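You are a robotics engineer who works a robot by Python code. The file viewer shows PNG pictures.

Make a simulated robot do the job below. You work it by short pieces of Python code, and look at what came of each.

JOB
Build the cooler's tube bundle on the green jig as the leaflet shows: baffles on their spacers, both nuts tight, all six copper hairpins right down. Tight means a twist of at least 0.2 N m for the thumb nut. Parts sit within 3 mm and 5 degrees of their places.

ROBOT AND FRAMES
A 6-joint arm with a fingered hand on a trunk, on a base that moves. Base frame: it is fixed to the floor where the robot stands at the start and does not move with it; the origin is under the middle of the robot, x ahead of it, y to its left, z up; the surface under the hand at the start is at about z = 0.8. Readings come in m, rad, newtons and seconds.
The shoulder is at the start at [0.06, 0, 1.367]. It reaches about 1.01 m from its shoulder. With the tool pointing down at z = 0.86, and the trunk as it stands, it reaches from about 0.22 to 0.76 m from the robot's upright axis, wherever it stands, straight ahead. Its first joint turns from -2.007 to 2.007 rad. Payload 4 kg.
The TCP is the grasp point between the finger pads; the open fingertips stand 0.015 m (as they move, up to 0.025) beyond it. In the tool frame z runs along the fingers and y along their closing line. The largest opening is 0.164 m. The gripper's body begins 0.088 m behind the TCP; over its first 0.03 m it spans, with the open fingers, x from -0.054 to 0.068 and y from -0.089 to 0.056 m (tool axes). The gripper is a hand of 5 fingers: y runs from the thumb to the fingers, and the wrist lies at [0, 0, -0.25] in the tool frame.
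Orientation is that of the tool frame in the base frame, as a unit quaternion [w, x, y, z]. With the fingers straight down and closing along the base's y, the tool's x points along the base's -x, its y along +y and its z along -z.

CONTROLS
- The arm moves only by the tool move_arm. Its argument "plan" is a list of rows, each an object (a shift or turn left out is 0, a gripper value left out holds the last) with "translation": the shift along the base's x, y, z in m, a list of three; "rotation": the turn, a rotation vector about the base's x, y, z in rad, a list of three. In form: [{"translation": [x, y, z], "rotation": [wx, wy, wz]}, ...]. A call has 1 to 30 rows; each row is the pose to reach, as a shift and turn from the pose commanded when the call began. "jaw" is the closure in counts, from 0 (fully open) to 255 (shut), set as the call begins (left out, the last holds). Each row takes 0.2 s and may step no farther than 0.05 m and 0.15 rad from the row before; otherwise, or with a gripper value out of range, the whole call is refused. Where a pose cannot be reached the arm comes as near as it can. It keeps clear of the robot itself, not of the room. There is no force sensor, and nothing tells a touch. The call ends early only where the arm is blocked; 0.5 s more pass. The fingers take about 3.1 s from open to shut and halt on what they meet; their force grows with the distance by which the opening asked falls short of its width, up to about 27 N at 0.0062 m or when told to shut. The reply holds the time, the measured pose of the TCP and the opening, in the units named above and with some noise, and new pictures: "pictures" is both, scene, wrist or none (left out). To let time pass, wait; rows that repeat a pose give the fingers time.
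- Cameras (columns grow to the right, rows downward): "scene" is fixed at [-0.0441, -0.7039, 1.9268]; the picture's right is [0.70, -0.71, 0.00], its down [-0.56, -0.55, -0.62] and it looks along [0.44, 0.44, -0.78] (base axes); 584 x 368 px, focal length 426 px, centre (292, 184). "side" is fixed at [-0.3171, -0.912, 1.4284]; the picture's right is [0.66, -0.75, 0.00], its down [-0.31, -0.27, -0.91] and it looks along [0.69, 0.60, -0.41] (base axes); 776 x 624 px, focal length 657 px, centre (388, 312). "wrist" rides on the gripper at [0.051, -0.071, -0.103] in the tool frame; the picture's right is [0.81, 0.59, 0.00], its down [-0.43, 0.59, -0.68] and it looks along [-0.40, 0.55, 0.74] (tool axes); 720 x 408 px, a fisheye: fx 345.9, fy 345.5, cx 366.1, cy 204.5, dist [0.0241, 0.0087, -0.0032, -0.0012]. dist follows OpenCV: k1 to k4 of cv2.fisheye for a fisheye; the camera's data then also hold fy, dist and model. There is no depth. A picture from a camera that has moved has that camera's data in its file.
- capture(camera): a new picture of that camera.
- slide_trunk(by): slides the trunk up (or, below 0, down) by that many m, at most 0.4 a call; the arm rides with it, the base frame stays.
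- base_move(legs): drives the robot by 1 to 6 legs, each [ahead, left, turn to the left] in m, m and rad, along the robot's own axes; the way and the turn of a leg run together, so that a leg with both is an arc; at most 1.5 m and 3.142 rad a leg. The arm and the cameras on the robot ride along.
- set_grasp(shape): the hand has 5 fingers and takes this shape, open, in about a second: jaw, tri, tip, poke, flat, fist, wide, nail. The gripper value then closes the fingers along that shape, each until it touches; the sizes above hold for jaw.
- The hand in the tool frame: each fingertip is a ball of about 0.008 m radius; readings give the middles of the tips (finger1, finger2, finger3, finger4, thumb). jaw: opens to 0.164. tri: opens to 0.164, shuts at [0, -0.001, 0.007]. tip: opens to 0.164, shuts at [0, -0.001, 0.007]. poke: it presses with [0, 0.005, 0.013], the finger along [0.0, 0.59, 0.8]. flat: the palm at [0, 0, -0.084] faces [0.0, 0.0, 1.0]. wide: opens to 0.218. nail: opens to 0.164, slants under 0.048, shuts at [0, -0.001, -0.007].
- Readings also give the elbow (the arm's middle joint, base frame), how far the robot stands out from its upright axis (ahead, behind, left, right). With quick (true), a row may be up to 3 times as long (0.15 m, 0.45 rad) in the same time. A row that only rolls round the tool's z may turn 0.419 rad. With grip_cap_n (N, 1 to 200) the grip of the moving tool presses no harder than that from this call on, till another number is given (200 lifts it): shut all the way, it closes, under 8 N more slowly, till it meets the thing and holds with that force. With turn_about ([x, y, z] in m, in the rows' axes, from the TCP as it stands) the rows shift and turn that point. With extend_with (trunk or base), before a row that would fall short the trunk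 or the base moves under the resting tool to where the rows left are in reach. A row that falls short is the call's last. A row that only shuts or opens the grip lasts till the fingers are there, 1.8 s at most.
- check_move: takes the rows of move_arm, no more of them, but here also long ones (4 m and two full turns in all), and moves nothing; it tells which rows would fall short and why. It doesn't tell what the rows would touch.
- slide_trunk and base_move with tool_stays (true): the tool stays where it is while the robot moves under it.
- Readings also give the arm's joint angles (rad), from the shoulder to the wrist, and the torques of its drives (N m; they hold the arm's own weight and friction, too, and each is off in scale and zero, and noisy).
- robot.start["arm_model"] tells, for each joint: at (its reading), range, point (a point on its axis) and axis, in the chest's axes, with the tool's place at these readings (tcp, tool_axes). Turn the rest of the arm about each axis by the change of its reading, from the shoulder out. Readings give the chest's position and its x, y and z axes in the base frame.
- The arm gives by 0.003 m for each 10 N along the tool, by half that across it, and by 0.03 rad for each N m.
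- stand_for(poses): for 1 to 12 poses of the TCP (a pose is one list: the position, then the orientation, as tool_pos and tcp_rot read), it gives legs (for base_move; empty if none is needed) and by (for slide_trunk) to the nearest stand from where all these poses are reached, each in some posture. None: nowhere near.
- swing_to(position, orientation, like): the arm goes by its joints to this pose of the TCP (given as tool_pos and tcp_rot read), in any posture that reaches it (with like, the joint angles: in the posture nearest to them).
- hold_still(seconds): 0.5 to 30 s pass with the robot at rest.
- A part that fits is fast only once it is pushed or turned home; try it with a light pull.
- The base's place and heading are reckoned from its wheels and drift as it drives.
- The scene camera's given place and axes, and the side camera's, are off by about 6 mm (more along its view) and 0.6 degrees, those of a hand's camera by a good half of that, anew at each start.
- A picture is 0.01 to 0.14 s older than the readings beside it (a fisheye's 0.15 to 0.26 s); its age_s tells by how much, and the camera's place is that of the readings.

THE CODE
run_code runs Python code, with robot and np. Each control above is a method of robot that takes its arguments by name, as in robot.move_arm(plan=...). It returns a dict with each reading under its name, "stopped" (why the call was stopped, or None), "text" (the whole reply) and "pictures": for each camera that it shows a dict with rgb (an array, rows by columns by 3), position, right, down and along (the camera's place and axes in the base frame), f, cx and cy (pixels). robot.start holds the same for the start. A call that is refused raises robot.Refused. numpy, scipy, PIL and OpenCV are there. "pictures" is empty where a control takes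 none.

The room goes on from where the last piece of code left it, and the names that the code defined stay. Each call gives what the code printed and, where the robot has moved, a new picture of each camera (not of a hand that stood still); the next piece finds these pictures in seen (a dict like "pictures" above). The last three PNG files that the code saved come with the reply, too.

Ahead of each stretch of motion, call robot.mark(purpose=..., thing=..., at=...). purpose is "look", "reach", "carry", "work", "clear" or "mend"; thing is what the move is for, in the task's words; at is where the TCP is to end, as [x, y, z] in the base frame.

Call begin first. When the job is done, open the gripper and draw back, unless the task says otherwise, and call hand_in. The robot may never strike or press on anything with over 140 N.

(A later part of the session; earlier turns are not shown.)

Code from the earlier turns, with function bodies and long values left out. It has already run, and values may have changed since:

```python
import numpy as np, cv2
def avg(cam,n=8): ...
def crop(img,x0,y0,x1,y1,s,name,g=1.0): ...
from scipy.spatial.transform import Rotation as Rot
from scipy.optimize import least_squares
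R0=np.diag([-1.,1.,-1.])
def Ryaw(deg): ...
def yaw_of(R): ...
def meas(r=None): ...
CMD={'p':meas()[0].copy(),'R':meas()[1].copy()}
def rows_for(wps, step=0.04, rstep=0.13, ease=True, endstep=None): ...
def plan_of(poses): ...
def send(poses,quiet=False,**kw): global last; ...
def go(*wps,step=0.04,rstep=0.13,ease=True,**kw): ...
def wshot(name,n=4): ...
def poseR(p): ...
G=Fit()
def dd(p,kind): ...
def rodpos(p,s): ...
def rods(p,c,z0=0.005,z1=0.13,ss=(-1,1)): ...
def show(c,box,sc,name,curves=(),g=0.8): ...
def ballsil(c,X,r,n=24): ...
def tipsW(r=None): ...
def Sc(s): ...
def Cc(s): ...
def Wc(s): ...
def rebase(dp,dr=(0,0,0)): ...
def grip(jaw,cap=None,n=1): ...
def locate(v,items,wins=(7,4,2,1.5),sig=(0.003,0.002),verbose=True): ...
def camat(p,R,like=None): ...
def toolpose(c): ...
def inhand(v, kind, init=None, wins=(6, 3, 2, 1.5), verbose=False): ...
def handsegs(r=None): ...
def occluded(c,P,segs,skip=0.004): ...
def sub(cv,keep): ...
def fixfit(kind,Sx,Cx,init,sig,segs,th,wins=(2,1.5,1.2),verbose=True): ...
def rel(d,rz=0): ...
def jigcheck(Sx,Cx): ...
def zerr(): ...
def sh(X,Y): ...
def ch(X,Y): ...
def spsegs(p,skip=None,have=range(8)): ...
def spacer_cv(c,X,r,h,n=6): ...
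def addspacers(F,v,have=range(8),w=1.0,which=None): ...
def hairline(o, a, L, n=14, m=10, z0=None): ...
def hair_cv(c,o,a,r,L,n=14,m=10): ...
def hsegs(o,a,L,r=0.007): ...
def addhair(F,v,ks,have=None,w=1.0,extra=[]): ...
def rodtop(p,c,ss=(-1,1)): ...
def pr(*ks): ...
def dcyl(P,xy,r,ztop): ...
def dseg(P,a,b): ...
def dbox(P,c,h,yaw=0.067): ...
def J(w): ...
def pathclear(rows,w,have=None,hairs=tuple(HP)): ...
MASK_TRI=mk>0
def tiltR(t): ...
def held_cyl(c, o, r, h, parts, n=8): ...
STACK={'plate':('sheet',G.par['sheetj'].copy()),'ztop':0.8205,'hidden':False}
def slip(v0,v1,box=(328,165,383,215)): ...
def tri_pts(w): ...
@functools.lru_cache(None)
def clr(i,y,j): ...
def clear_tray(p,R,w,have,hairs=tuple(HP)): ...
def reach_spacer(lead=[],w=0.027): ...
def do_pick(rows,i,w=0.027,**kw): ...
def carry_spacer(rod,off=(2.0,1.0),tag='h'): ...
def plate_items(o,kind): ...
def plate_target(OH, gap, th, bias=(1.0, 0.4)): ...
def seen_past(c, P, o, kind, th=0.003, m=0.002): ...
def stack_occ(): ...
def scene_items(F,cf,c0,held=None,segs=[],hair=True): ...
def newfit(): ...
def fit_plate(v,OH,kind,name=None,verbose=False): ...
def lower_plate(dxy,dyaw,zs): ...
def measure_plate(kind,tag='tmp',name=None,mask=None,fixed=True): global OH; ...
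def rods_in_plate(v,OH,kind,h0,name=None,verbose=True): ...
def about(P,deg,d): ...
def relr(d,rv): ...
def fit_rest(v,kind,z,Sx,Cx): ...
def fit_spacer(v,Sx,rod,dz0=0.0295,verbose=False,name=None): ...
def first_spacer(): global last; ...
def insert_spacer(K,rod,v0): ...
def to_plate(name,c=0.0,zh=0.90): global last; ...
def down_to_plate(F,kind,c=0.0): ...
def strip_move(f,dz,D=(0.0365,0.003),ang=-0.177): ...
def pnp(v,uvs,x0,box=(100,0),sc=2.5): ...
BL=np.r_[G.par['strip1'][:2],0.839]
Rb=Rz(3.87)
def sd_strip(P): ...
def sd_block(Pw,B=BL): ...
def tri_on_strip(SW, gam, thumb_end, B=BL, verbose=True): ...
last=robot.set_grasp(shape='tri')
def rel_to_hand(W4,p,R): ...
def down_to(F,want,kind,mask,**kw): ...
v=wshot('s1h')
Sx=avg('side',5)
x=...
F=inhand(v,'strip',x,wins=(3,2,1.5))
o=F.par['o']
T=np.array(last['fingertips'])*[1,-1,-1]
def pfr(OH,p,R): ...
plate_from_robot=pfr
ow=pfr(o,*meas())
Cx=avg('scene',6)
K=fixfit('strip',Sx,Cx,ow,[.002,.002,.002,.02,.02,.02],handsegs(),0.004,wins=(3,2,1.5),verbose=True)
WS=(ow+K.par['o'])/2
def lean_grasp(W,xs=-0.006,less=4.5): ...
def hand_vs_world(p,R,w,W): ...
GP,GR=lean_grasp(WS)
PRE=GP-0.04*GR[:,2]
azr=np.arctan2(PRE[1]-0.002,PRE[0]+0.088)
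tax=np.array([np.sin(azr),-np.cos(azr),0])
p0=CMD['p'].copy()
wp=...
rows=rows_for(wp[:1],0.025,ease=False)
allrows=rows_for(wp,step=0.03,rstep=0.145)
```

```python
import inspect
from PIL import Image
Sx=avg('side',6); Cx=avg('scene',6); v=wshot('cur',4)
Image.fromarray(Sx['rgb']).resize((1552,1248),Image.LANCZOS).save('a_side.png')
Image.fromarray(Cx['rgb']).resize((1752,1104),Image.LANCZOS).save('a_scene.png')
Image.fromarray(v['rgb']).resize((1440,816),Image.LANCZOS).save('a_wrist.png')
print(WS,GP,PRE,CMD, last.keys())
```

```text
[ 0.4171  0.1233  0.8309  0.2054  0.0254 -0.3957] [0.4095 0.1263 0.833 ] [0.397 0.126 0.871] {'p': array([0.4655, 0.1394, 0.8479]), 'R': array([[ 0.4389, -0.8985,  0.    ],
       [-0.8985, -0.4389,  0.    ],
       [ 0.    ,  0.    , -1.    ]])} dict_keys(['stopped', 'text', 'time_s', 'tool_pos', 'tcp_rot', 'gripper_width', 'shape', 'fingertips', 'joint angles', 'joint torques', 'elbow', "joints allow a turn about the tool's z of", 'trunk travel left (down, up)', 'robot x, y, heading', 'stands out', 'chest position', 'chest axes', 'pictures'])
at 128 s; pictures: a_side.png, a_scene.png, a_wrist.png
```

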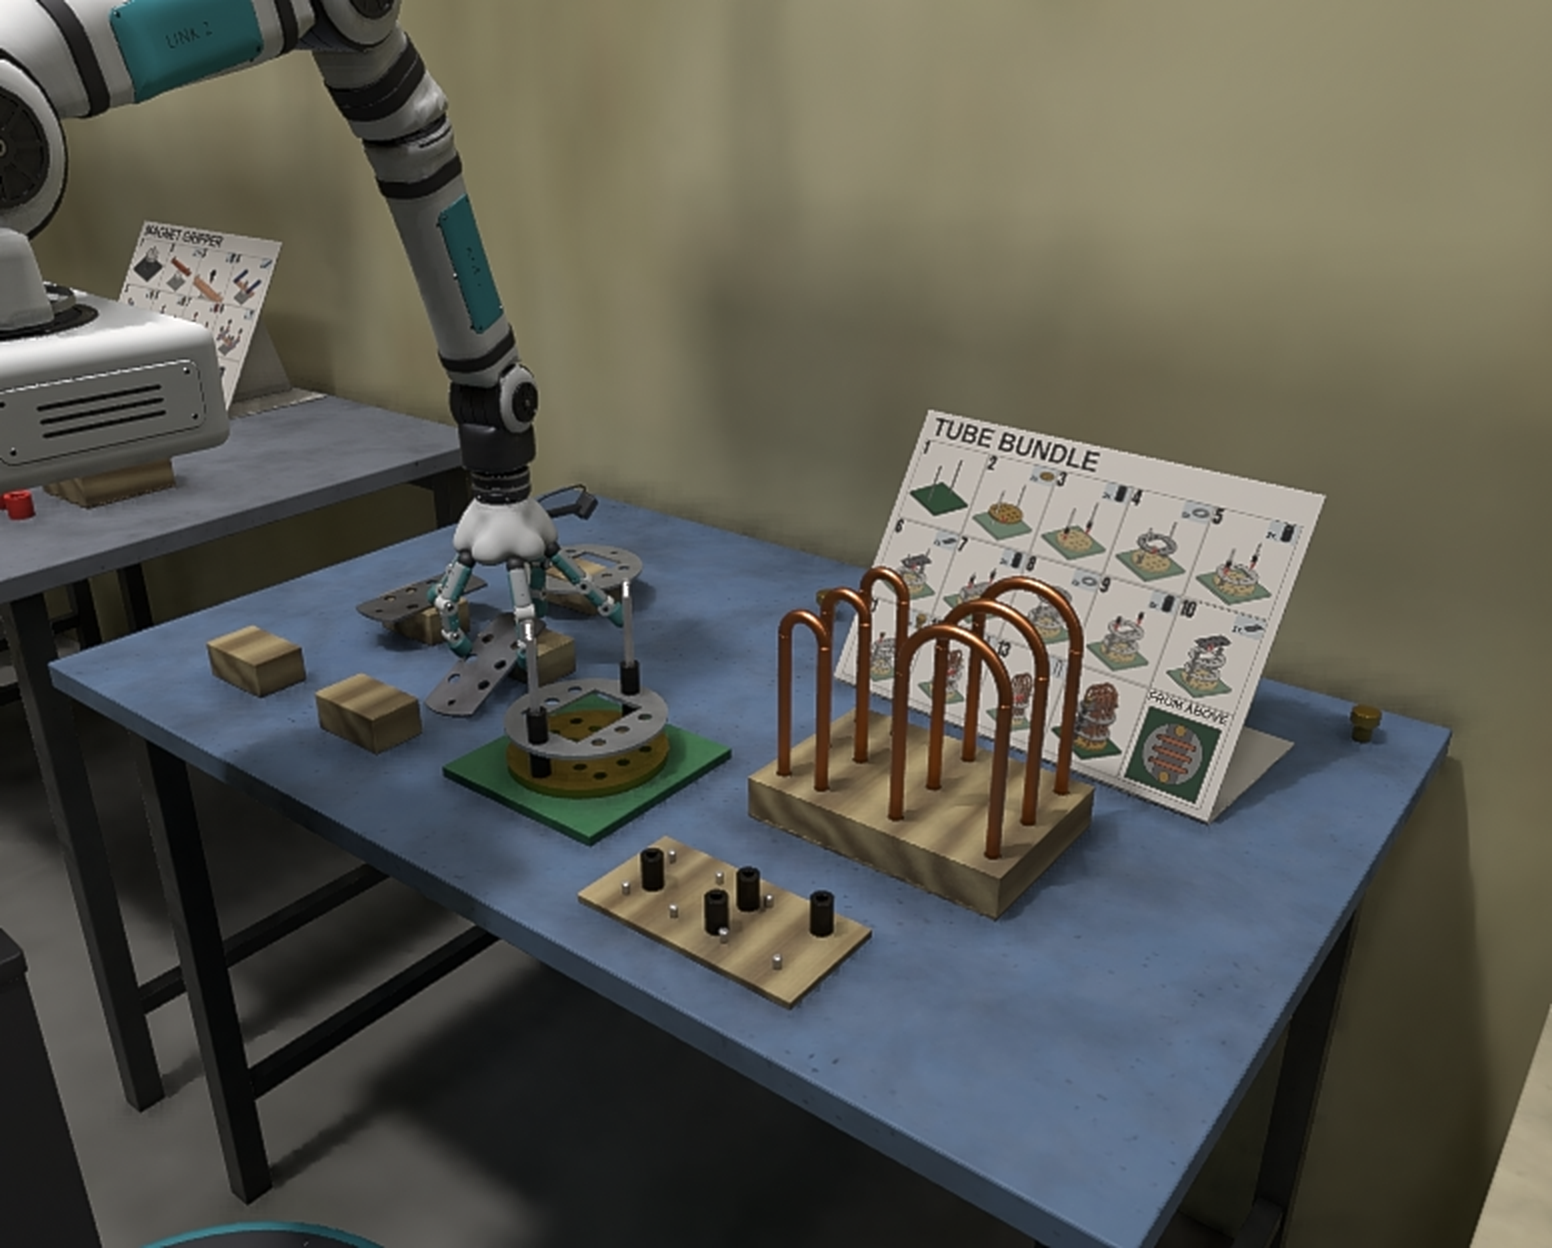

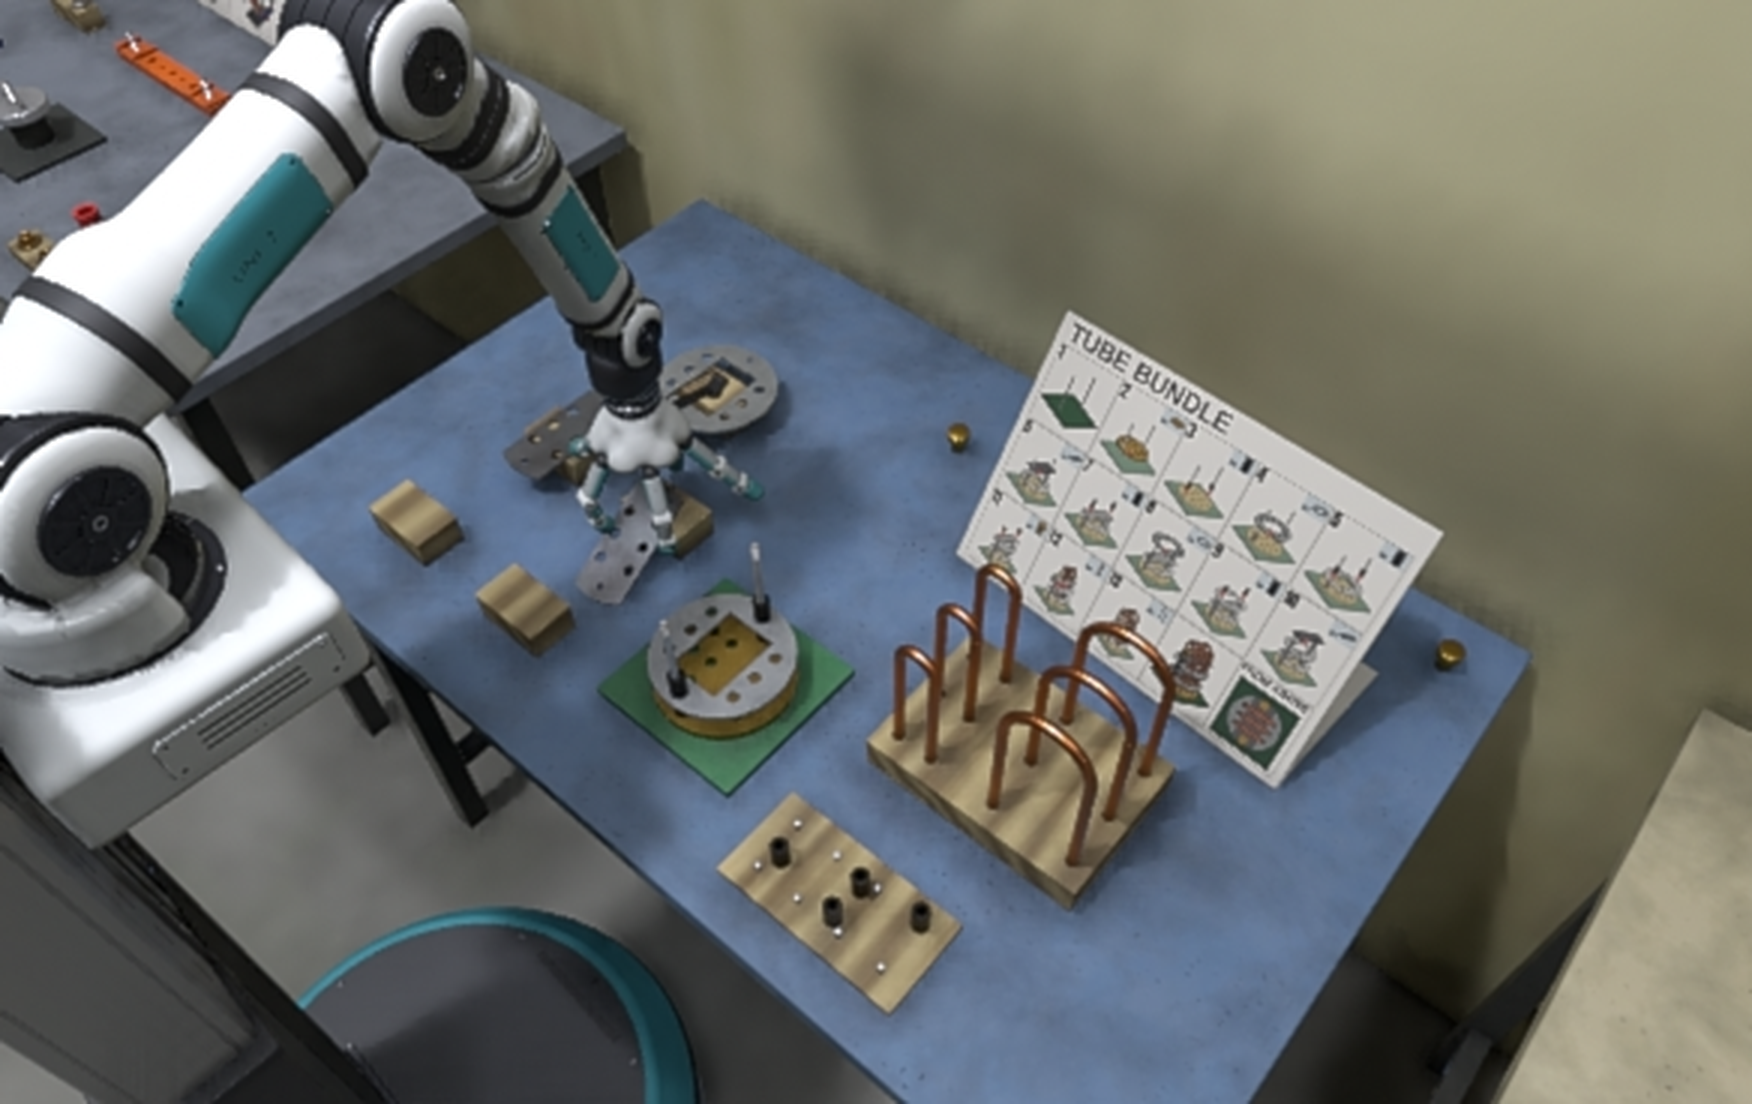

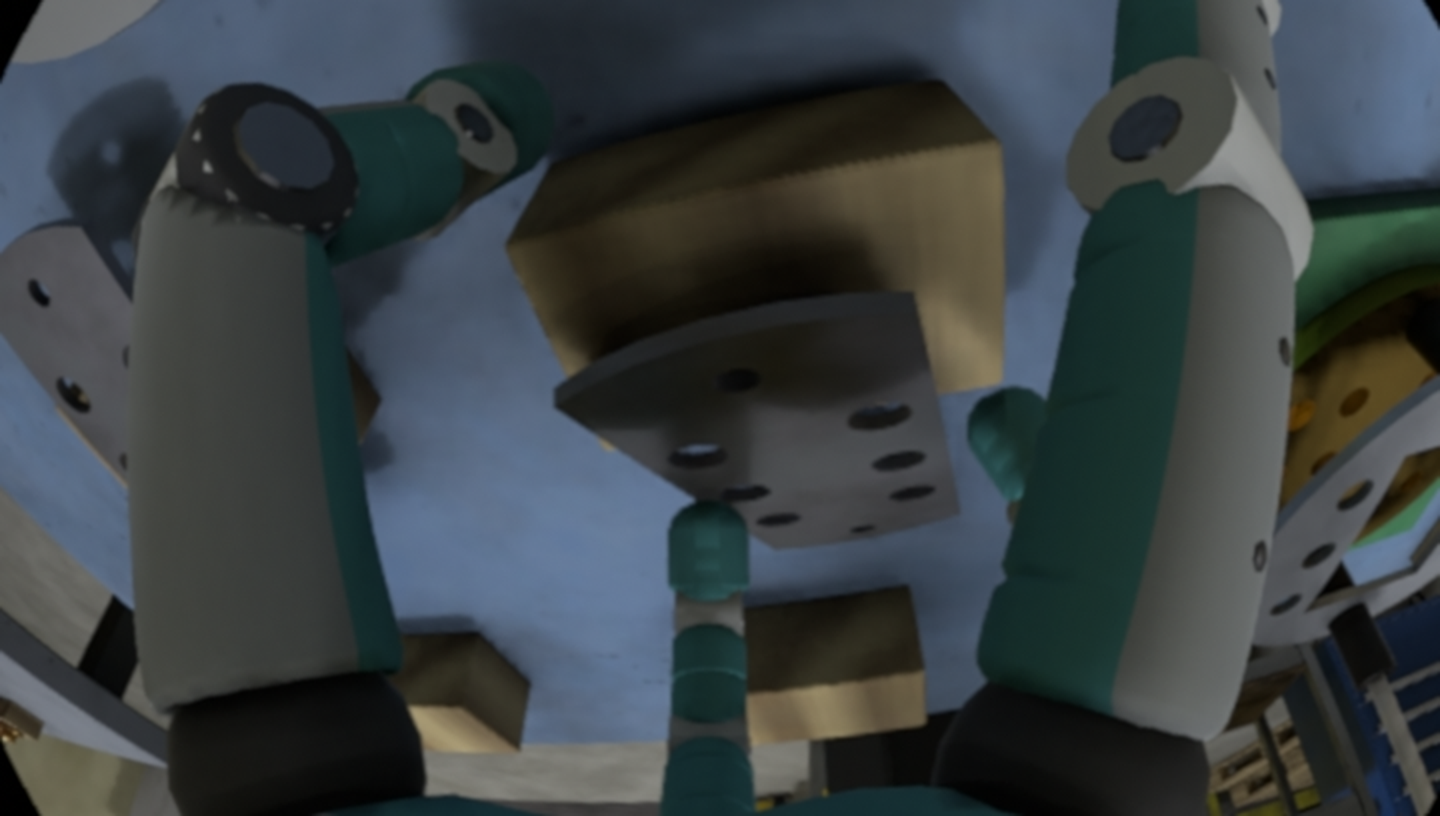

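```python
print(len(allrows))
for k,(p,R) in enumerate(allrows):
    print(k,np.round(p,4),'%.1f'%yaw_of(R),np.round(R[:,2],2),hand_vs_world(p,R,0.099 if k<10 else 0.088,WS))
print(last['joint angles'],last['fingertips'])
```

```text
35
0 [0.4655 0.1394 0.8604] 116.0 [ 0.  0. -1.] {'bstrip1': (8.4, 15), 'bstrip2': (13.4, 81), 'strip': (5.9, 15)}
1 [0.4655 0.1394 0.8854] 116.0 [ 0.  0. -1.] {}
2 [0.4646 0.1393 0.8936] 121.8 [ 0.  0. -1.] {}
3 [0.4633 0.139  0.8944] 130.1 [ 0.  0. -1.] {}
4 [0.4619 0.1388 0.8953] 138.4 [ 0.  0. -1.] {}
5 [0.4606 0.1386 0.8962] 146.7 [ 0.  0. -1.] {}
6 [0.4593 0.1383 0.8971] 155.0 [ 0.  0. -1.] {}
7 [0.4579 0.1381 0.898 ] 163.3 [ 0.  0. -1.] {}
8 [0.4566 0.1378 0.8989] 171.6 [ 0.  0. -1.] {}
9 [0.4552 0.1376 0.8998] 179.9 [ 0.  0. -1.] {}
10 [0.4539 0.1373 0.9007] -171.8 [ 0.  0. -1.] {}
11 [0.4526 0.1371 0.9016] -163.5 [ 0.  0. -1.] {}
12 [0.4512 0.1368 0.9022] -155.2 [ 0.  0. -1.] {}
13 [0.4497 0.1364 0.9025] -147.0 [ 0.  0. -1.] {}
14 [0.4482 0.136  0.9028] -138.7 [ 0.  0. -1.] {}
15 [0.4467 0.1356 0.9031] -130.4 [ 0.  0. -1.] {}
16 [0.4452 0.1352 0.9034] -122.1 [ 0.  0. -1.] {}
17 [0.4437 0.1348 0.9037] -113.8 [ 0.  0. -1.] {}
18 [0.4423 0.1344 0.9039] -105.5 [ 0.  0. -1.] {}
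19 [0.4408 0.134  0.9042] -97.2 [ 0.  0. -1.] {}
20 [0.4393 0.1336 0.9045] -88.9 [ 0.  0. -1.] {}
21 [0.4378 0.1332 0.9048] -80.6 [ 0.  0. -1.] {}
22 [0.4363 0.1329 0.9048] -72.3 [ 0.  0. -1.] {}
23 [0.4346 0.1325 0.9042] -64.0 [ 0.  0. -1.] {}
24 [0.433  0.1322 0.9037] -55.7 [ 0.  0. -1.] {}
25 [0.4314 0.1319 0.9031] -47.4 [ 0.  0. -1.] {}
26 [0.4297 0.1315 0.9026] -39.1 [ 0.  0. -1.] {}
27 [0.4281 0.1312 0.902 ] -30.8 [ 0.  0. -1.] {}
28 [0.4265 0.1309 0.9015] -22.5 [ 0.  0. -1.] {}
29 [0.4248 0.1306 0.9009] -14.3 [ 0.  0. -1.] {}
30 [0.4232 0.1302 0.9004] -6.0 [ 0.  0. -1.] {}
31 [0.4191 0.1294 0.8971] 1.4 [ 0.03  0.01 -1.  ] {}
32 [0.4089 0.1275 0.8868] 6.2 [ 0.15  0.03 -0.99] {}
33 [0.3997 0.126  0.8764] 10.6 [ 0.26  0.04 -0.97] {'bsheet': (9.0, 57)}
34 [0.397 0.126 0.871] 12.2 [ 0.31  0.01 -0.95] {'bsheet': (7.5, 57)}
[-0.274, 1.178, 0.0, 1.621, 0.002, 0.339, 2.957] [[0.1072, -0.035, -0.0063], [0.0387, 0.0532, 0.0072], [-0.0342, 0.0463, 0.0069], [-0.1077, -0.0345, -0.0065], [0.0003, -0.0572, 0.0074]]
at 128 s; pictures: none, as the robot has not moved
```

```python
def plan_of(poses):
    out=[]; prev=np.zeros(3)
    for p,R in poses:
        rv=Rot.from_matrix(R@CMD['R'].T).as_rotvec(); a=np.linalg.norm(rv)
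        if a>1e-6:
            alt=rv*(1-2*np.pi/a)
            if np.linalg.norm(alt-prev)<np.linalg.norm(rv-prev): rv=alt
        prev=rv; out.append({'translation':[float(x) for x in p-CMD['p']],'rotation':[float(x) for x in rv]})
    return out
sel=[allrows[i] for i in [0,1,4,8,12,16,20,24,28,30,31,32,33,34]]+[(GP,GR)]
r=robot.check_move(plan=plan_of(sel)); print(r['text'] if isinstance(r,dict) else r)
print(robot.start['arm_model'])
```

```text
would fall short: row 13, 14, 15 (row 13: the arm can't take that pose from this posture; short by 0.014 m and 0.279 rad; another posture of the arm reaches the last pose; with extend_with the robot looks for a place from which the rows are in reach)
fingertips at the last pose, as now bent (base frame): [[0.314, 0.071, 0.808], [0.366, 0.171, 0.811], [0.435, 0.179, 0.834], [0.515, 0.114, 0.874], [0.423, 0.071, 0.829]]
{'at': [-1.0369, 0.15376, 0.0, 2.02336, 0.00052, 0.96342, -0.53407], 'range': [[-1.95477, 1.95477], [-0.31416, 2.70526], [0.0, 0.0], [0.03491, 2.56563], [-2.86234, 2.86234], [-1.41372, 1.41372], [-3.00197, 3.00197]], 'point': [[0.0595, -0.0026, -0.0997], [0.0595, -0.0028, 0.0003], [0.0677, 0.011, 0.105], [0.1065, 0.0762, 0.3432], [0.1719, 0.1869, 0.3017], [0.2868, 0.3816, 0.1455], [0.2869, 0.3819, 0.0755]], 'axis': [[0.0004, 0.002, -1.0], [-0.8609, 0.5088, 0.0007], [0.0, 0.0, 0.0], [-0.8609, 0.5088, 0.0007], [0.4183, 0.7085, -0.5684], [-0.8607, 0.5091, 0.0012], [0.0004, 0.003, -1.0]], 'slides': [False, False, False, False, False, False, False], 'tcp': [0.2869, 0.3824, -0.1046], 'tool_axes': [[-1.0, 0.0, -0.0004], [0.0, 1.0, 0.003], [0.0004, 0.003, -1.0]]}
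at 128 s; pictures: scene, wrist, side
```

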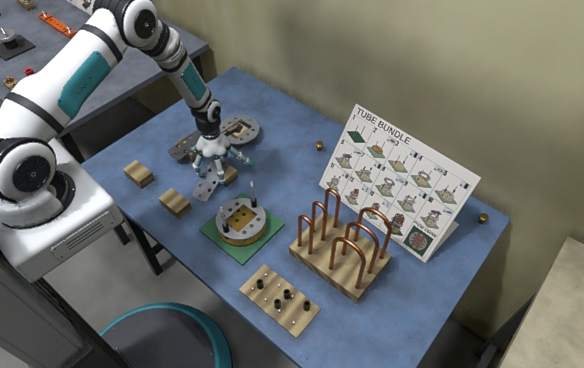

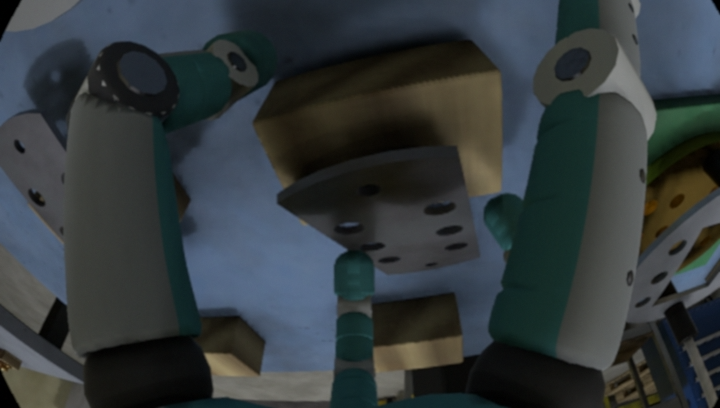

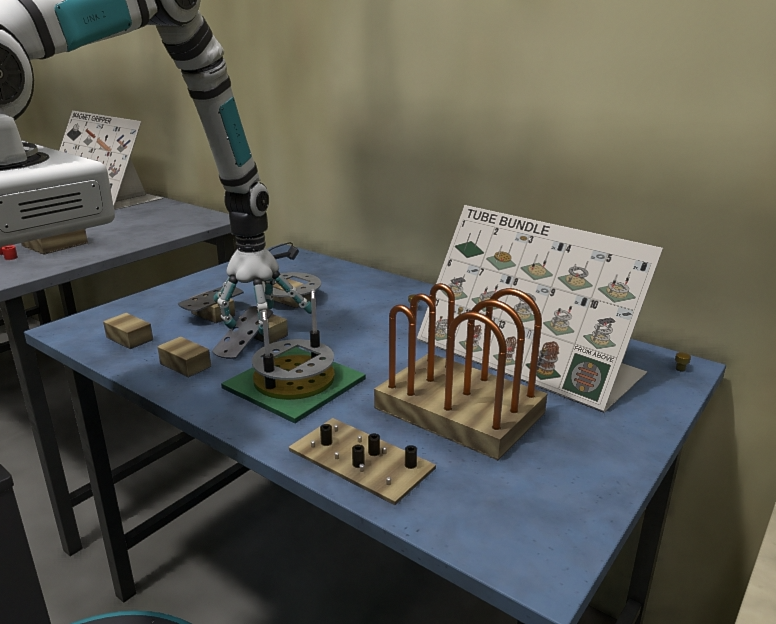

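```python
AM=robot.start['arm_model']; print(last['chest position'],last['chest axes'],last['robot x, y, heading'],last['trunk travel left (down, up)'],last['stands out'])
def fk(q,r=None):
    r=r or last; cp=np.array(r['chest position']); CA=np.array(r['chest axes']).T
    R=np.eye(3); t=np.zeros(3)
    for i in range(7):
        a=np.array(AM['axis'][i]); 
        if np.linalg.norm(a)<.5: continue
        Ri=Rot.from_rotvec(a/np.linalg.norm(a)*(q[i]-AM['at'][i])).as_matrix(); pt=np.array(AM['point'][i])
        t=t+R@(pt-Ri@pt); R=R@Ri
    return cp+CA@(R@np.array(AM['tcp'])+t),CA@R@np.array(AM['tool_axes']).T
print(fk(last['joint angles']),meas())
def ik(p,R,q0,r=None):
    idx=[0,1,3,4,5,6]
    def f(x):
        q=np.zeros(7); q[idx]=x; pp,RR=fk(q,r); return np.r_[pp-p,0.3*Rot.from_matrix(RR@R.T).as_rotvec(),1e-4*(x-np.array(q0)[idx])]
    s=least_squares(f,np.array(q0)[idx]); q=np.zeros(7); q[idx]=s.x; return q,np.linalg.norm(s.fun[:6])
q=np.array(last['joint angles'])
for k,(p,R) in enumerate(allrows+[(GP,GR)]):
    q,e=ik(p,R,q)
    if k>27 or k<2: print(k,np.round(q,2),'%.4f'%e)
```

```text
[-0.0878, 0.0021, 1.367] [[1.0, 0.0001, -0.0019], [-0.0001, 1.0, -0.0015], [0.0019, 0.0015, 1.0]] [-0.0879, -0.0007, 0.002] [-0.895, 0.095] [0.672, 0.317, 0.308, 0.308]
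(array([0.466 , 0.1389, 0.8478]), array([[ 0.4412, -0.8974,  0.0016],
       [-0.8974, -0.4412,  0.0021],
       [-0.0012, -0.0023, -1.    ]])) (array([0.4675, 0.1421, 0.8471]), array([[ 0.4422, -0.8969,  0.0028],
       [-0.8969, -0.4422,  0.0006],
       [ 0.0006, -0.0028, -1.    ]]))
0 [-0.28  1.15  0.    1.64 -0.    0.35  2.97] 0.0000
1 [-0.28  1.08  0.    1.69 -0.    0.37  2.97] 0.0000
28 [-0.28  0.99  0.    1.85 -0.    0.3  -0.89] 0.0000
29 [-0.28  0.99  0.    1.85 -0.    0.29 -1.04] 0.0000
30 [-0.28  0.99  0.    1.86 -0.    0.29 -1.18] 0.0000
31 [-0.28  0.99  0.    1.89 -0.02  0.23 -1.29] 0.0000
32 [-0.29  0.99  0.    1.99 -1.06  0.01 -0.33] 0.0000
33 [-0.31  1.02  0.    2.07 -2.96  0.21  1.51] 0.0000
34 [-0.34  1.04  0.    2.09 -2.81  0.31  1.38] 0.0000
35 [-0.33  1.15  0.    1.98 -2.83  0.31  1.39] 0.0000
at 128 s; pictures: none, as the robot has not moved
```

```python
qP,e=ik(PRE,GR,[-0.34,1.04,0,2.09,0.33,-0.31,-1.76]); print(qP,e)
q30,e=ik(*allrows[30],[-0.28,0.99,0,1.86,0,0.29,-1.18]); print(q30)
def tiltrows(qa,qb,pa,pb,j5s,j4s,Rb):
    out=[]
    for j5,j4 in zip(j5s,j4s):
        s=(j5-qa[5])/(qb[5]-qa[5]); p=pa+(pb-pa)*np.array([s,s,s**2]); roll=(qa[4]+qa[6])*(1-s)+(qb[4]+qb[6])*s
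        f=lambda x:fk([x[0],x[1],0,x[2],j4,j5,roll-j4])[0]-p
        x=least_squares(f,qa[[0,1,3]]).x; out.append(fk([x[0],x[1],0,x[2],j4,j5,roll-j4]))
    return out
TR=tiltrows(q30,qP,allrows[30][0],PRE,[0.19,0.07,-0.06,-0.18,-0.27],[0,0,0,0.08,0.24],GR)+[(PRE,GR)]
rowsA=allrows[:31]+TR
for k,(p,R) in enumerate(rowsA[29:],29):
    pr=rowsA[k-1]; print(k,np.round(p,4),'%.1f'%yaw_of(R),np.round(R[:,2],2),'%.3f'%np.linalg.norm(Rot.from_matrix(R@pr[1].T).as_rotvec()),hand_vs_world(p,R,0.088,WS))
sel=[rowsA[i] for i in [0,1,4,8,12,16,20,24,28,30]]+TR+[(GP,GR)]
r=robot.check_move(plan=plan_of(sel)); print(r['text'])
```

```text
[-0.3437  1.0392  0.      2.0874  0.3313 -0.3064 -1.7623] 7.251144866651284e-10
[-0.2817  0.9936  0.      1.8565 -0.0032  0.29   -1.1818]
29 [0.4248 0.1306 0.9009] -14.3 [ 0.  0. -1.] 0.145 {}
30 [0.4232 0.1302 0.9004] -6.0 [ 0.  0. -1.] 0.145 {}
31 [0.4188 0.1295 0.8996] -3.6 [ 0.05  0.02 -1.  ] 0.071 {}
32 [0.4135 0.1287 0.8964] -0.8 [ 0.12  0.04 -0.99] 0.084 {}
33 [0.4078 0.1277 0.8903] 2.3 [ 0.18  0.05 -0.98] 0.088 {}
34 [0.4026 0.1269 0.8821] 5.6 [ 0.24  0.06 -0.97] 0.086 {'bsheet': (8.3, 57)}
35 [0.3986 0.1262 0.8745] 9.8 [ 0.29  0.03 -0.96] 0.091 {'bsheet': (5.0, 57)}
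36 [0.397 0.126 0.871] 12.2 [ 0.31  0.01 -0.95] 0.051 {'bsheet': (7.5, 57)}
every row is in reach
fingertips at the last pose, as now bent (base frame): [[0.314, 0.071, 0.808], [0.366, 0.171, 0.811], [0.435, 0.179, 0.834], [0.515, 0.114, 0.874], [0.423, 0.071, 0.829]]
at 128 s; pictures: scene, wrist, side
```

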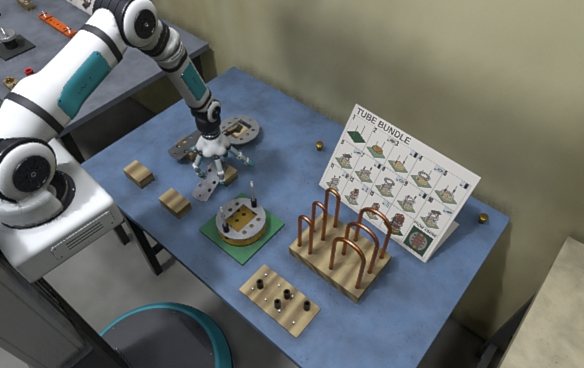

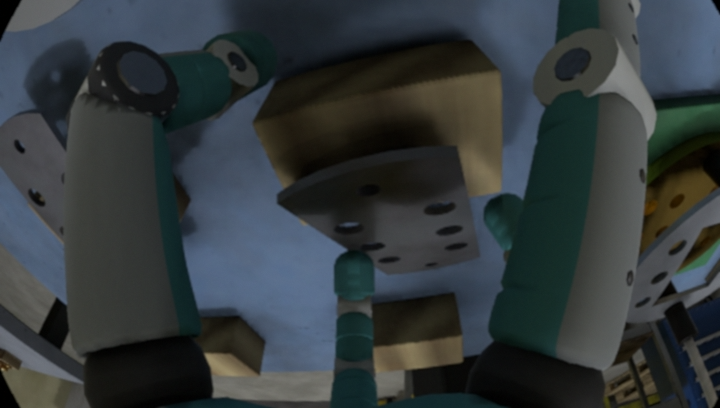

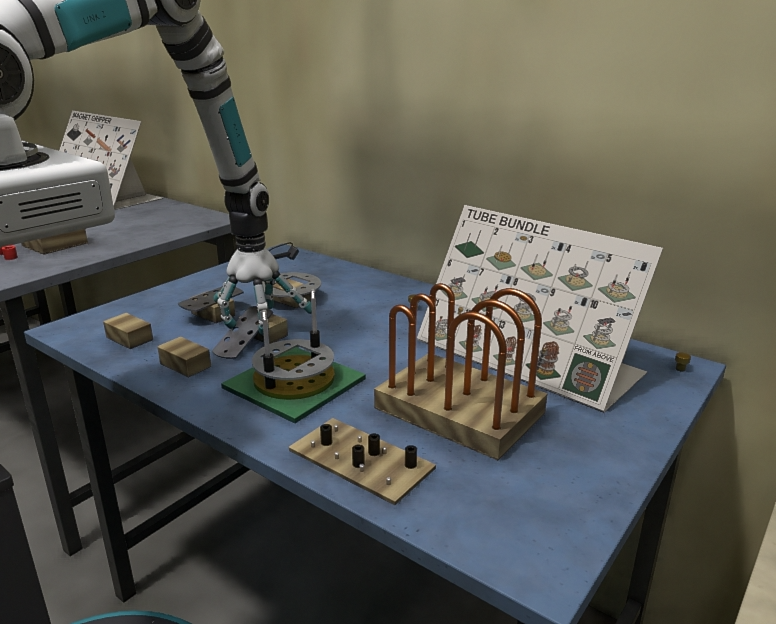

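```python
rowsA[34]=(rowsA[34][0]+[0.001,0,0.003],rowsA[34][1]); rowsA[35]=(rowsA[35][0]+[0.001,0,0.003],rowsA[35][1])
robot.mark(purpose='mend',thing='strip baffle',at=[float(x) for x in GP])
send(rowsA[:16])
send(rowsA[16:],jaw=J(0.088))
print(last['joint angles'],last['fingertips'])
v=wshot('lean',5); v['mask']=MASK_TRI
tp,tR=toolpose(v)
def rel6(W,p,R):
    Rh=R@np.diag([1,-1,-1.]); Rp=Rh.T@poseR(W); n=Rp[:,2]; a=np.cross([0,0,1.],n); a=a/max(np.linalg.norm(a),1e-9)*np.arccos(np.clip(n[2],-1,1))
    Q=Rot.from_rotvec(-a).as_matrix()@Rp; return np.r_[Rh.T@(W[:3]-p),np.arctan2(Q[1,0],Q[0,0]),a[:2]]
o0=rel6(WS,tp,tR); print(o0*1e3)
F=inhand(v,'strip',o0,wins=(6,4,3,2,1.5)); F.draw(F.cf,(100,0,620,408),2.5,'a.png')
print(plate_from_robot(F.par['o'],tp,tR),WS)
```

```text
t 131.4 pos [0.4471 0.1371 0.9042] yaw -130.35 err mm [0.4 1.5 1.1] rot mrad [-0.8  1.8  0.2] w 0.0991 tq [-0.18, -16.38, -0.53, -5.83, -0.05, 0.22, -0.07] 
t 136.0 pos [0.3964 0.1279 0.8716] yaw 12.19 err mm [-0.6  1.9  0.6] rot mrad [6.5 3.4 2.8] w 0.0878 tq [-0.31, -14.38, -0.92, -2.41, 0.08, -0.29, -0.1] 
[-0.337, 1.037, 0.0, 2.089, 0.3, -0.302, -1.738] [[0.1115, -0.0361, -0.0089], [0.0301, 0.0418, 0.0067], [-0.0309, 0.0421, 0.0078], [-0.1121, -0.0358, -0.0105], [0.0, -0.0522, 0.0071]]
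[   -4.7844     5.7418   -44.6342 -3141.57       6.3117    83.3676]
in hand [   -2.93     5.86   -44.4  -3139.71     3.27    71.78] [('0.10', 80), ('0.22', 28)]
[ 0.4154  0.1228  0.8306  0.2075  0.026  -0.3838] [ 0.4171  0.1233  0.8309  0.2054  0.0254 -0.3957]
at 136 s; pictures: scene, wrist, side, a.png
```

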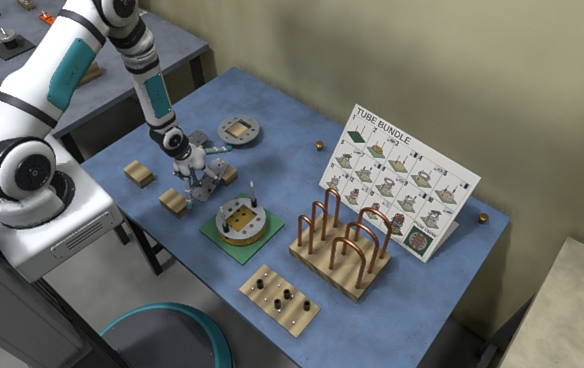

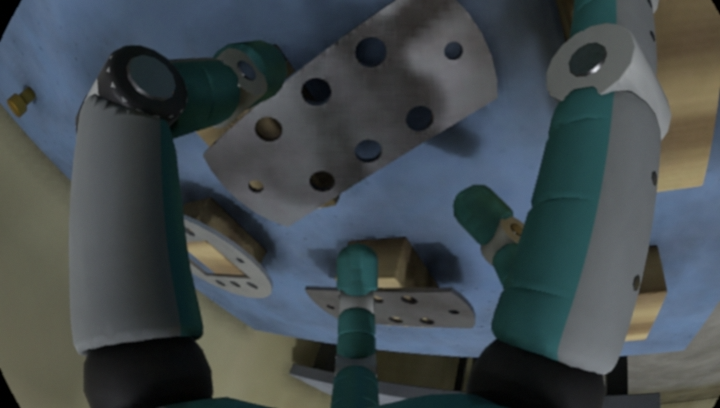

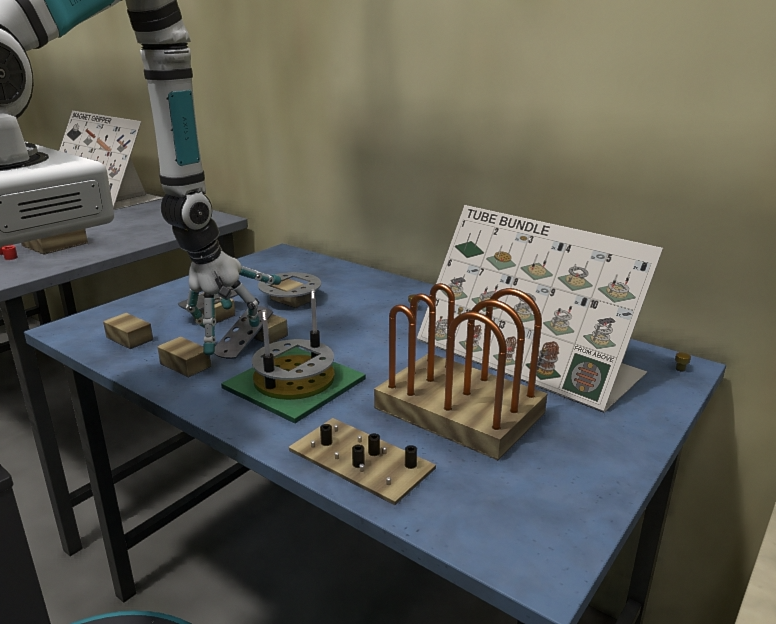

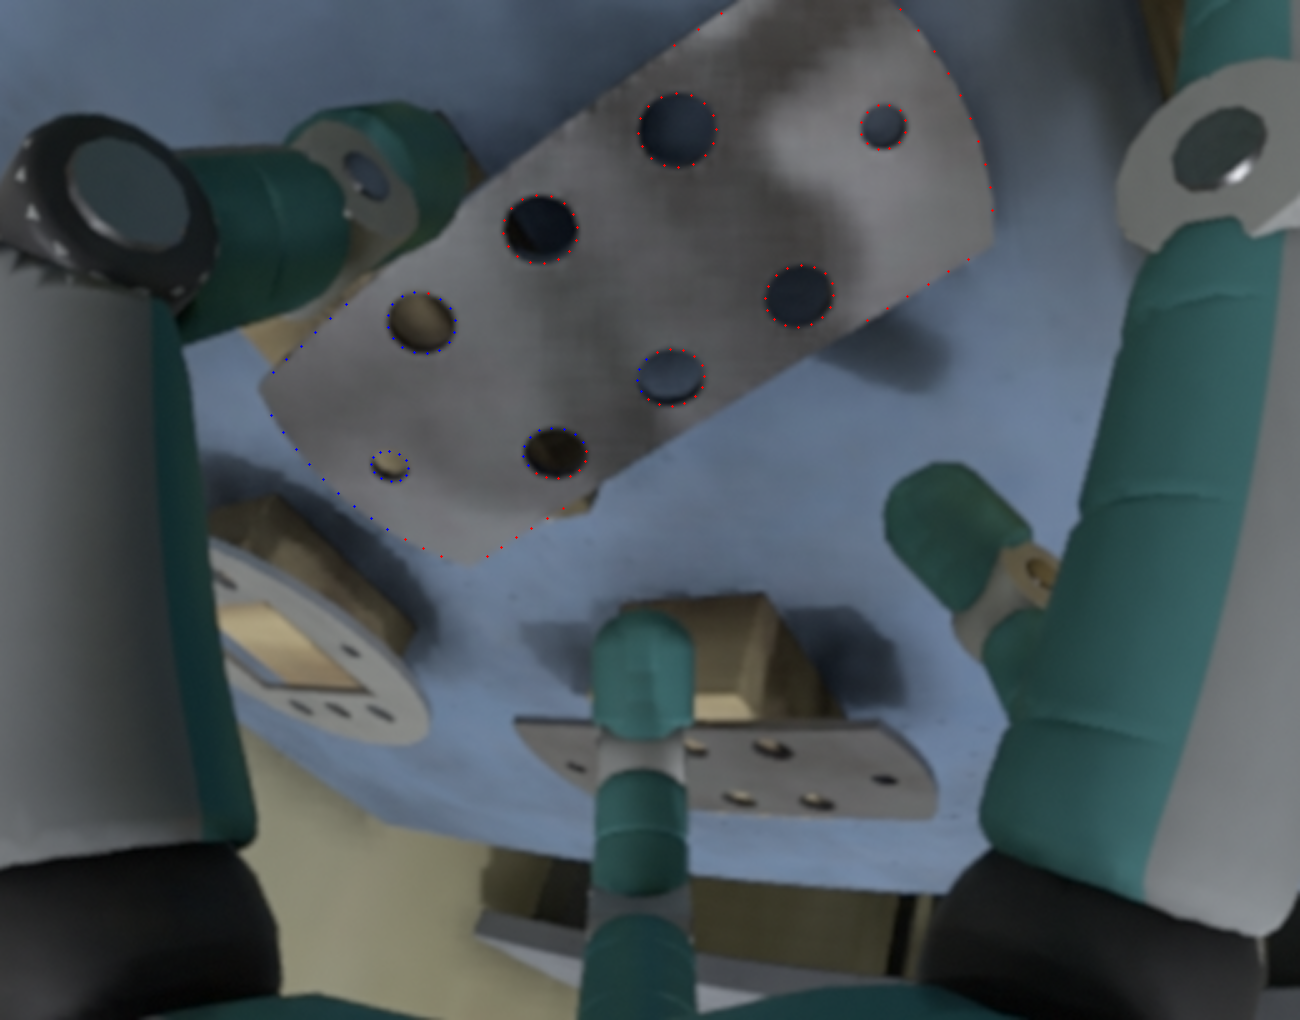

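```python
want=rel6(WS,GP,GR); print(want*1e3)
o=F.par['o']; Rh=CMD['R']@np.diag([1,-1,-1.]); T=CMD['p']+Rh@(o[:3]-np.array([-0.0050,0.0043,want[2]])); print(T,GP)
Rg=CMD['R']
print(robot.check_move(plan=plan_of([(T,Rg)]))['text'])
go((T-0.008*Rg[:,2],Rg),(T,Rg,0.006),step=0.016)
v=wshot('lean2',5); v['mask']=MASK_TRI
F=inhand(v,'strip',np.r_[-0.005,0.0043,want[2],o[3:]],wins=(6,4,3,2,1.5)); F.draw(F.cf,(100,0,620,408),2.5,'a.png'); print(last['fingertips'],tipsW())
Sx=avg('side',4); crop(Sx['rgbf'],150,250,330,390,7,'b.png',0.7)
```

```text
[  -5.8246    4.3      -4.3354 3141.5927    0.       78.5398]
[0.4079 0.1244 0.8324] [0.4095 0.1263 0.833 ]
every row is in reach
fingertips at the last pose, as now bent (base frame): [[0.309, 0.067, 0.809], [0.374, 0.16, 0.814], [0.431, 0.172, 0.833], [0.516, 0.112, 0.878], [0.421, 0.074, 0.828]]
t 137.4 pos [0.4076 0.1252 0.8308] yaw 12.15 err mm [-0.3  0.8 -1.6] rot mrad [-1.1  2.6 -0.4] w 0.0878 tq [0.0, -15.34, 0.05, -2.01, 0.03, -0.42, -0.13] 
in hand [   -5.65     3.61    -2.8  -3140.51    -5.23    71.43] [('0.16', 49), ('0.19', 33)]
[[0.1115, -0.0361, -0.0089], [0.0301, 0.0418, 0.0067], [-0.0309, 0.0421, 0.0078], [-0.1121, -0.0358, -0.0105], [0.0, -0.0522, 0.0071]] [[0.308  0.0674 0.8071]
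 [0.3736 0.1602 0.8129]
 [0.4307 0.1727 0.8305]
 [0.5156 0.1125 0.8771]
 [0.4199 0.0741 0.8269]]
at 137 s; pictures: scene, wrist, side, a.png, b.png
```

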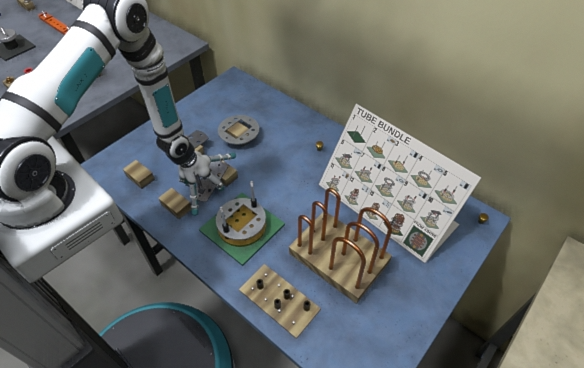

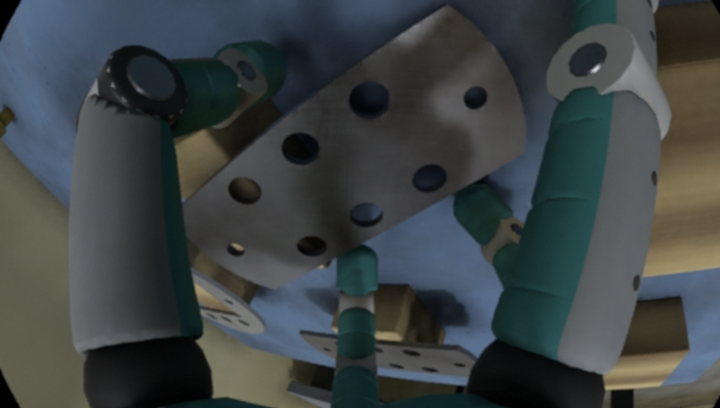

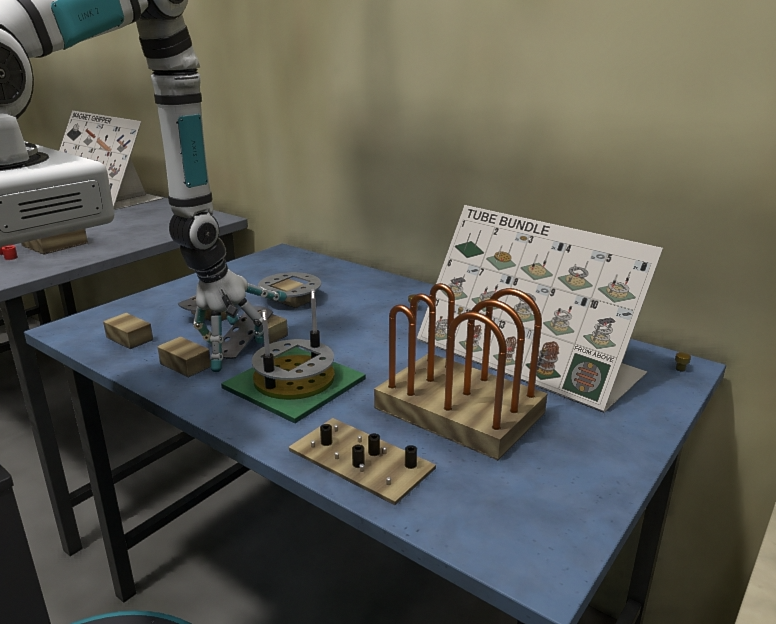

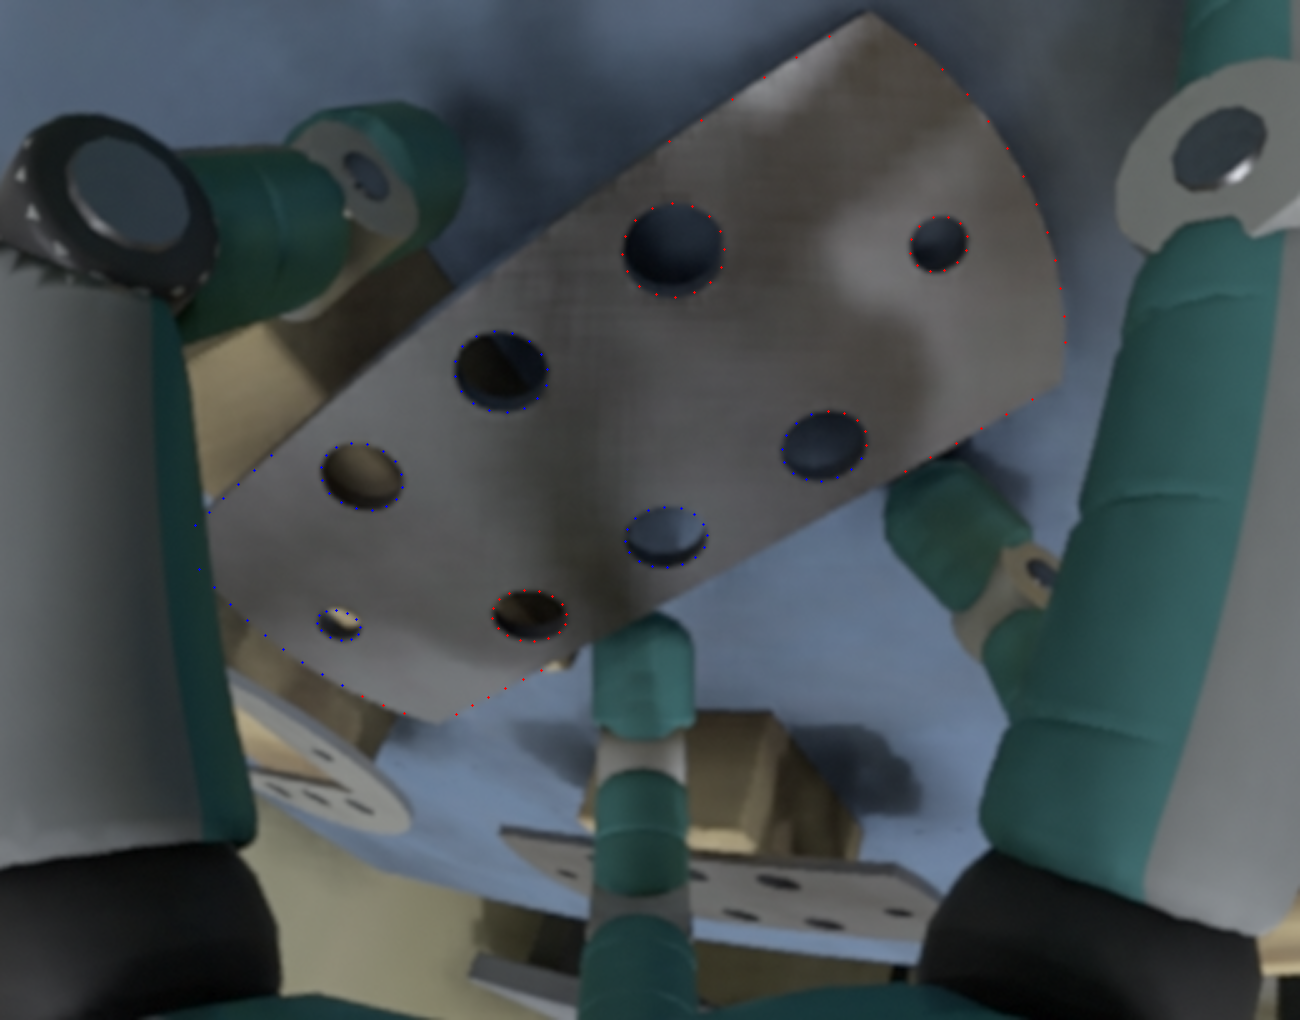

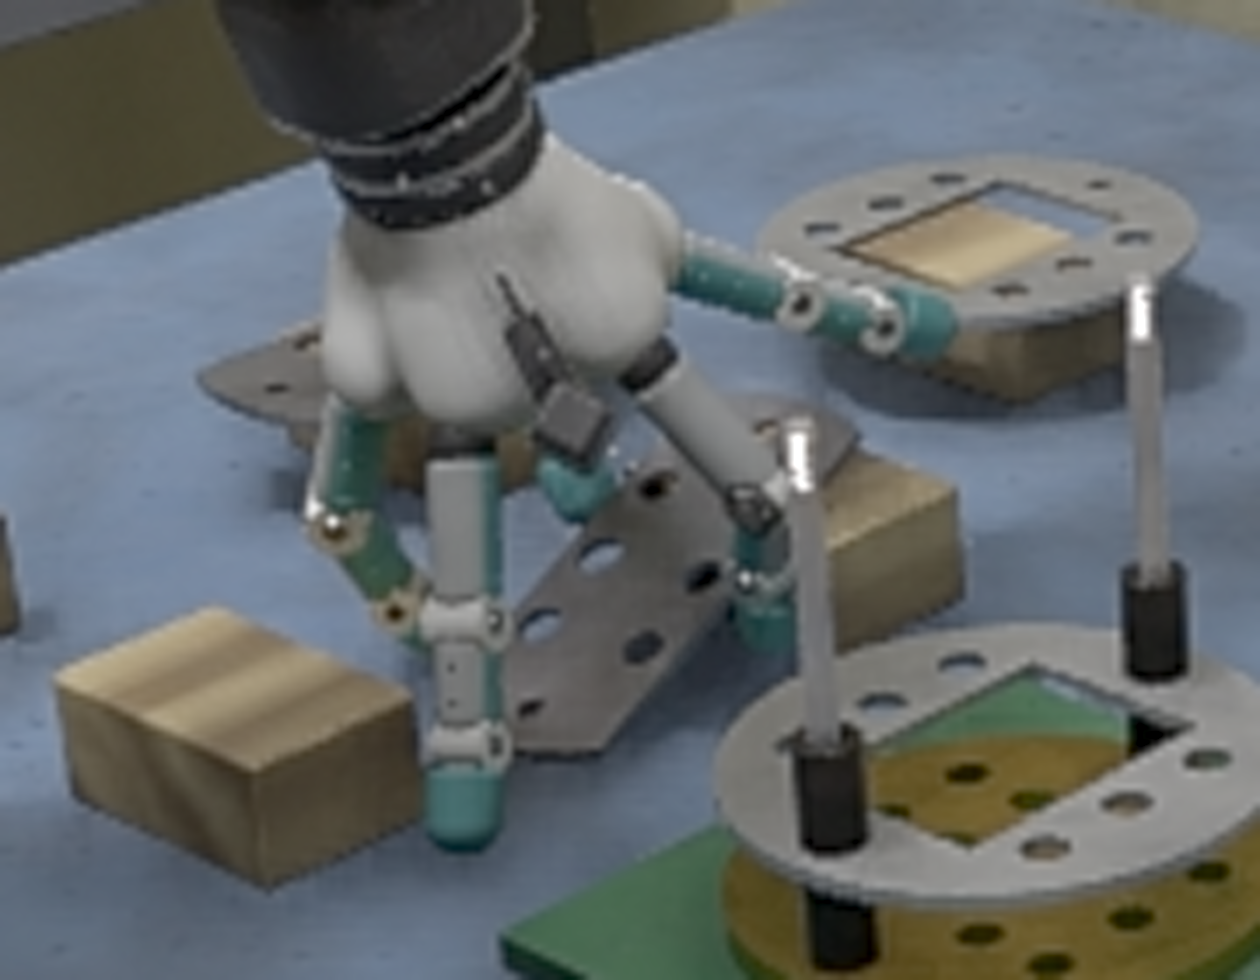

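```python
send([(CMD['p']-0.0016*CMD['R'][:,2]+[0,0.0004,0],CMD['R'])])
v=wshot('lean2',3); v['mask']=MASK_TRI
F=inhand(v,'strip',F.par['o']+[0,0,-0.0015,0,0,0],wins=(4,3,2,1.5))
r=grip(255,cap=15)
v=wshot('lean3',5); v['mask']=MASK_TRI
F=inhand(v,'strip',F.par['o'],wins=(8,6,4,3,2,1.5)); F.draw(F.cf,(100,0,620,408),2.5,'a.png')
```

```text
t 137.9 pos [0.4069 0.1259 0.8333] yaw 12.15 err mm [-0.5  1.1 -0.6] rot mrad [-1.1  2.6 -0.4] w 0.0878 tq [0.12, -15.19, -0.63, -2.07, 0.01, -0.36, -0.13] 
in hand [   -5.55     3.87    -3.72 -3140.39    -4.05    71.33] [('0.12', 51), ('0.19', 33)]
t 139.2 pos [0.4069 0.126  0.8328] yaw 12.15 err mm [-0.5  1.2 -1.1] rot mrad [-1.1  2.6 -0.4] w 0.0693 tq [0.3, -15.1, -0.42, -3.02, -0.04, -0.68, -0.05] 
tips [[0.1097, -0.0366, -0.0075], [0.0244, 0.034, 0.0062], [-0.0229, 0.0336, 0.0059], [-0.1083, -0.0352, -0.0076], [-0.0011, -0.0415, 0.0062]] radii [0.1156 0.0418 0.0407 0.1139 0.0415]
in hand [   -5.42     4.17    -4.71 -3136.39    -5.07    72.01] [('0.12', 54), ('0.15', 33)]
at 139 s; pictures: scene, wrist, side, a.png
```

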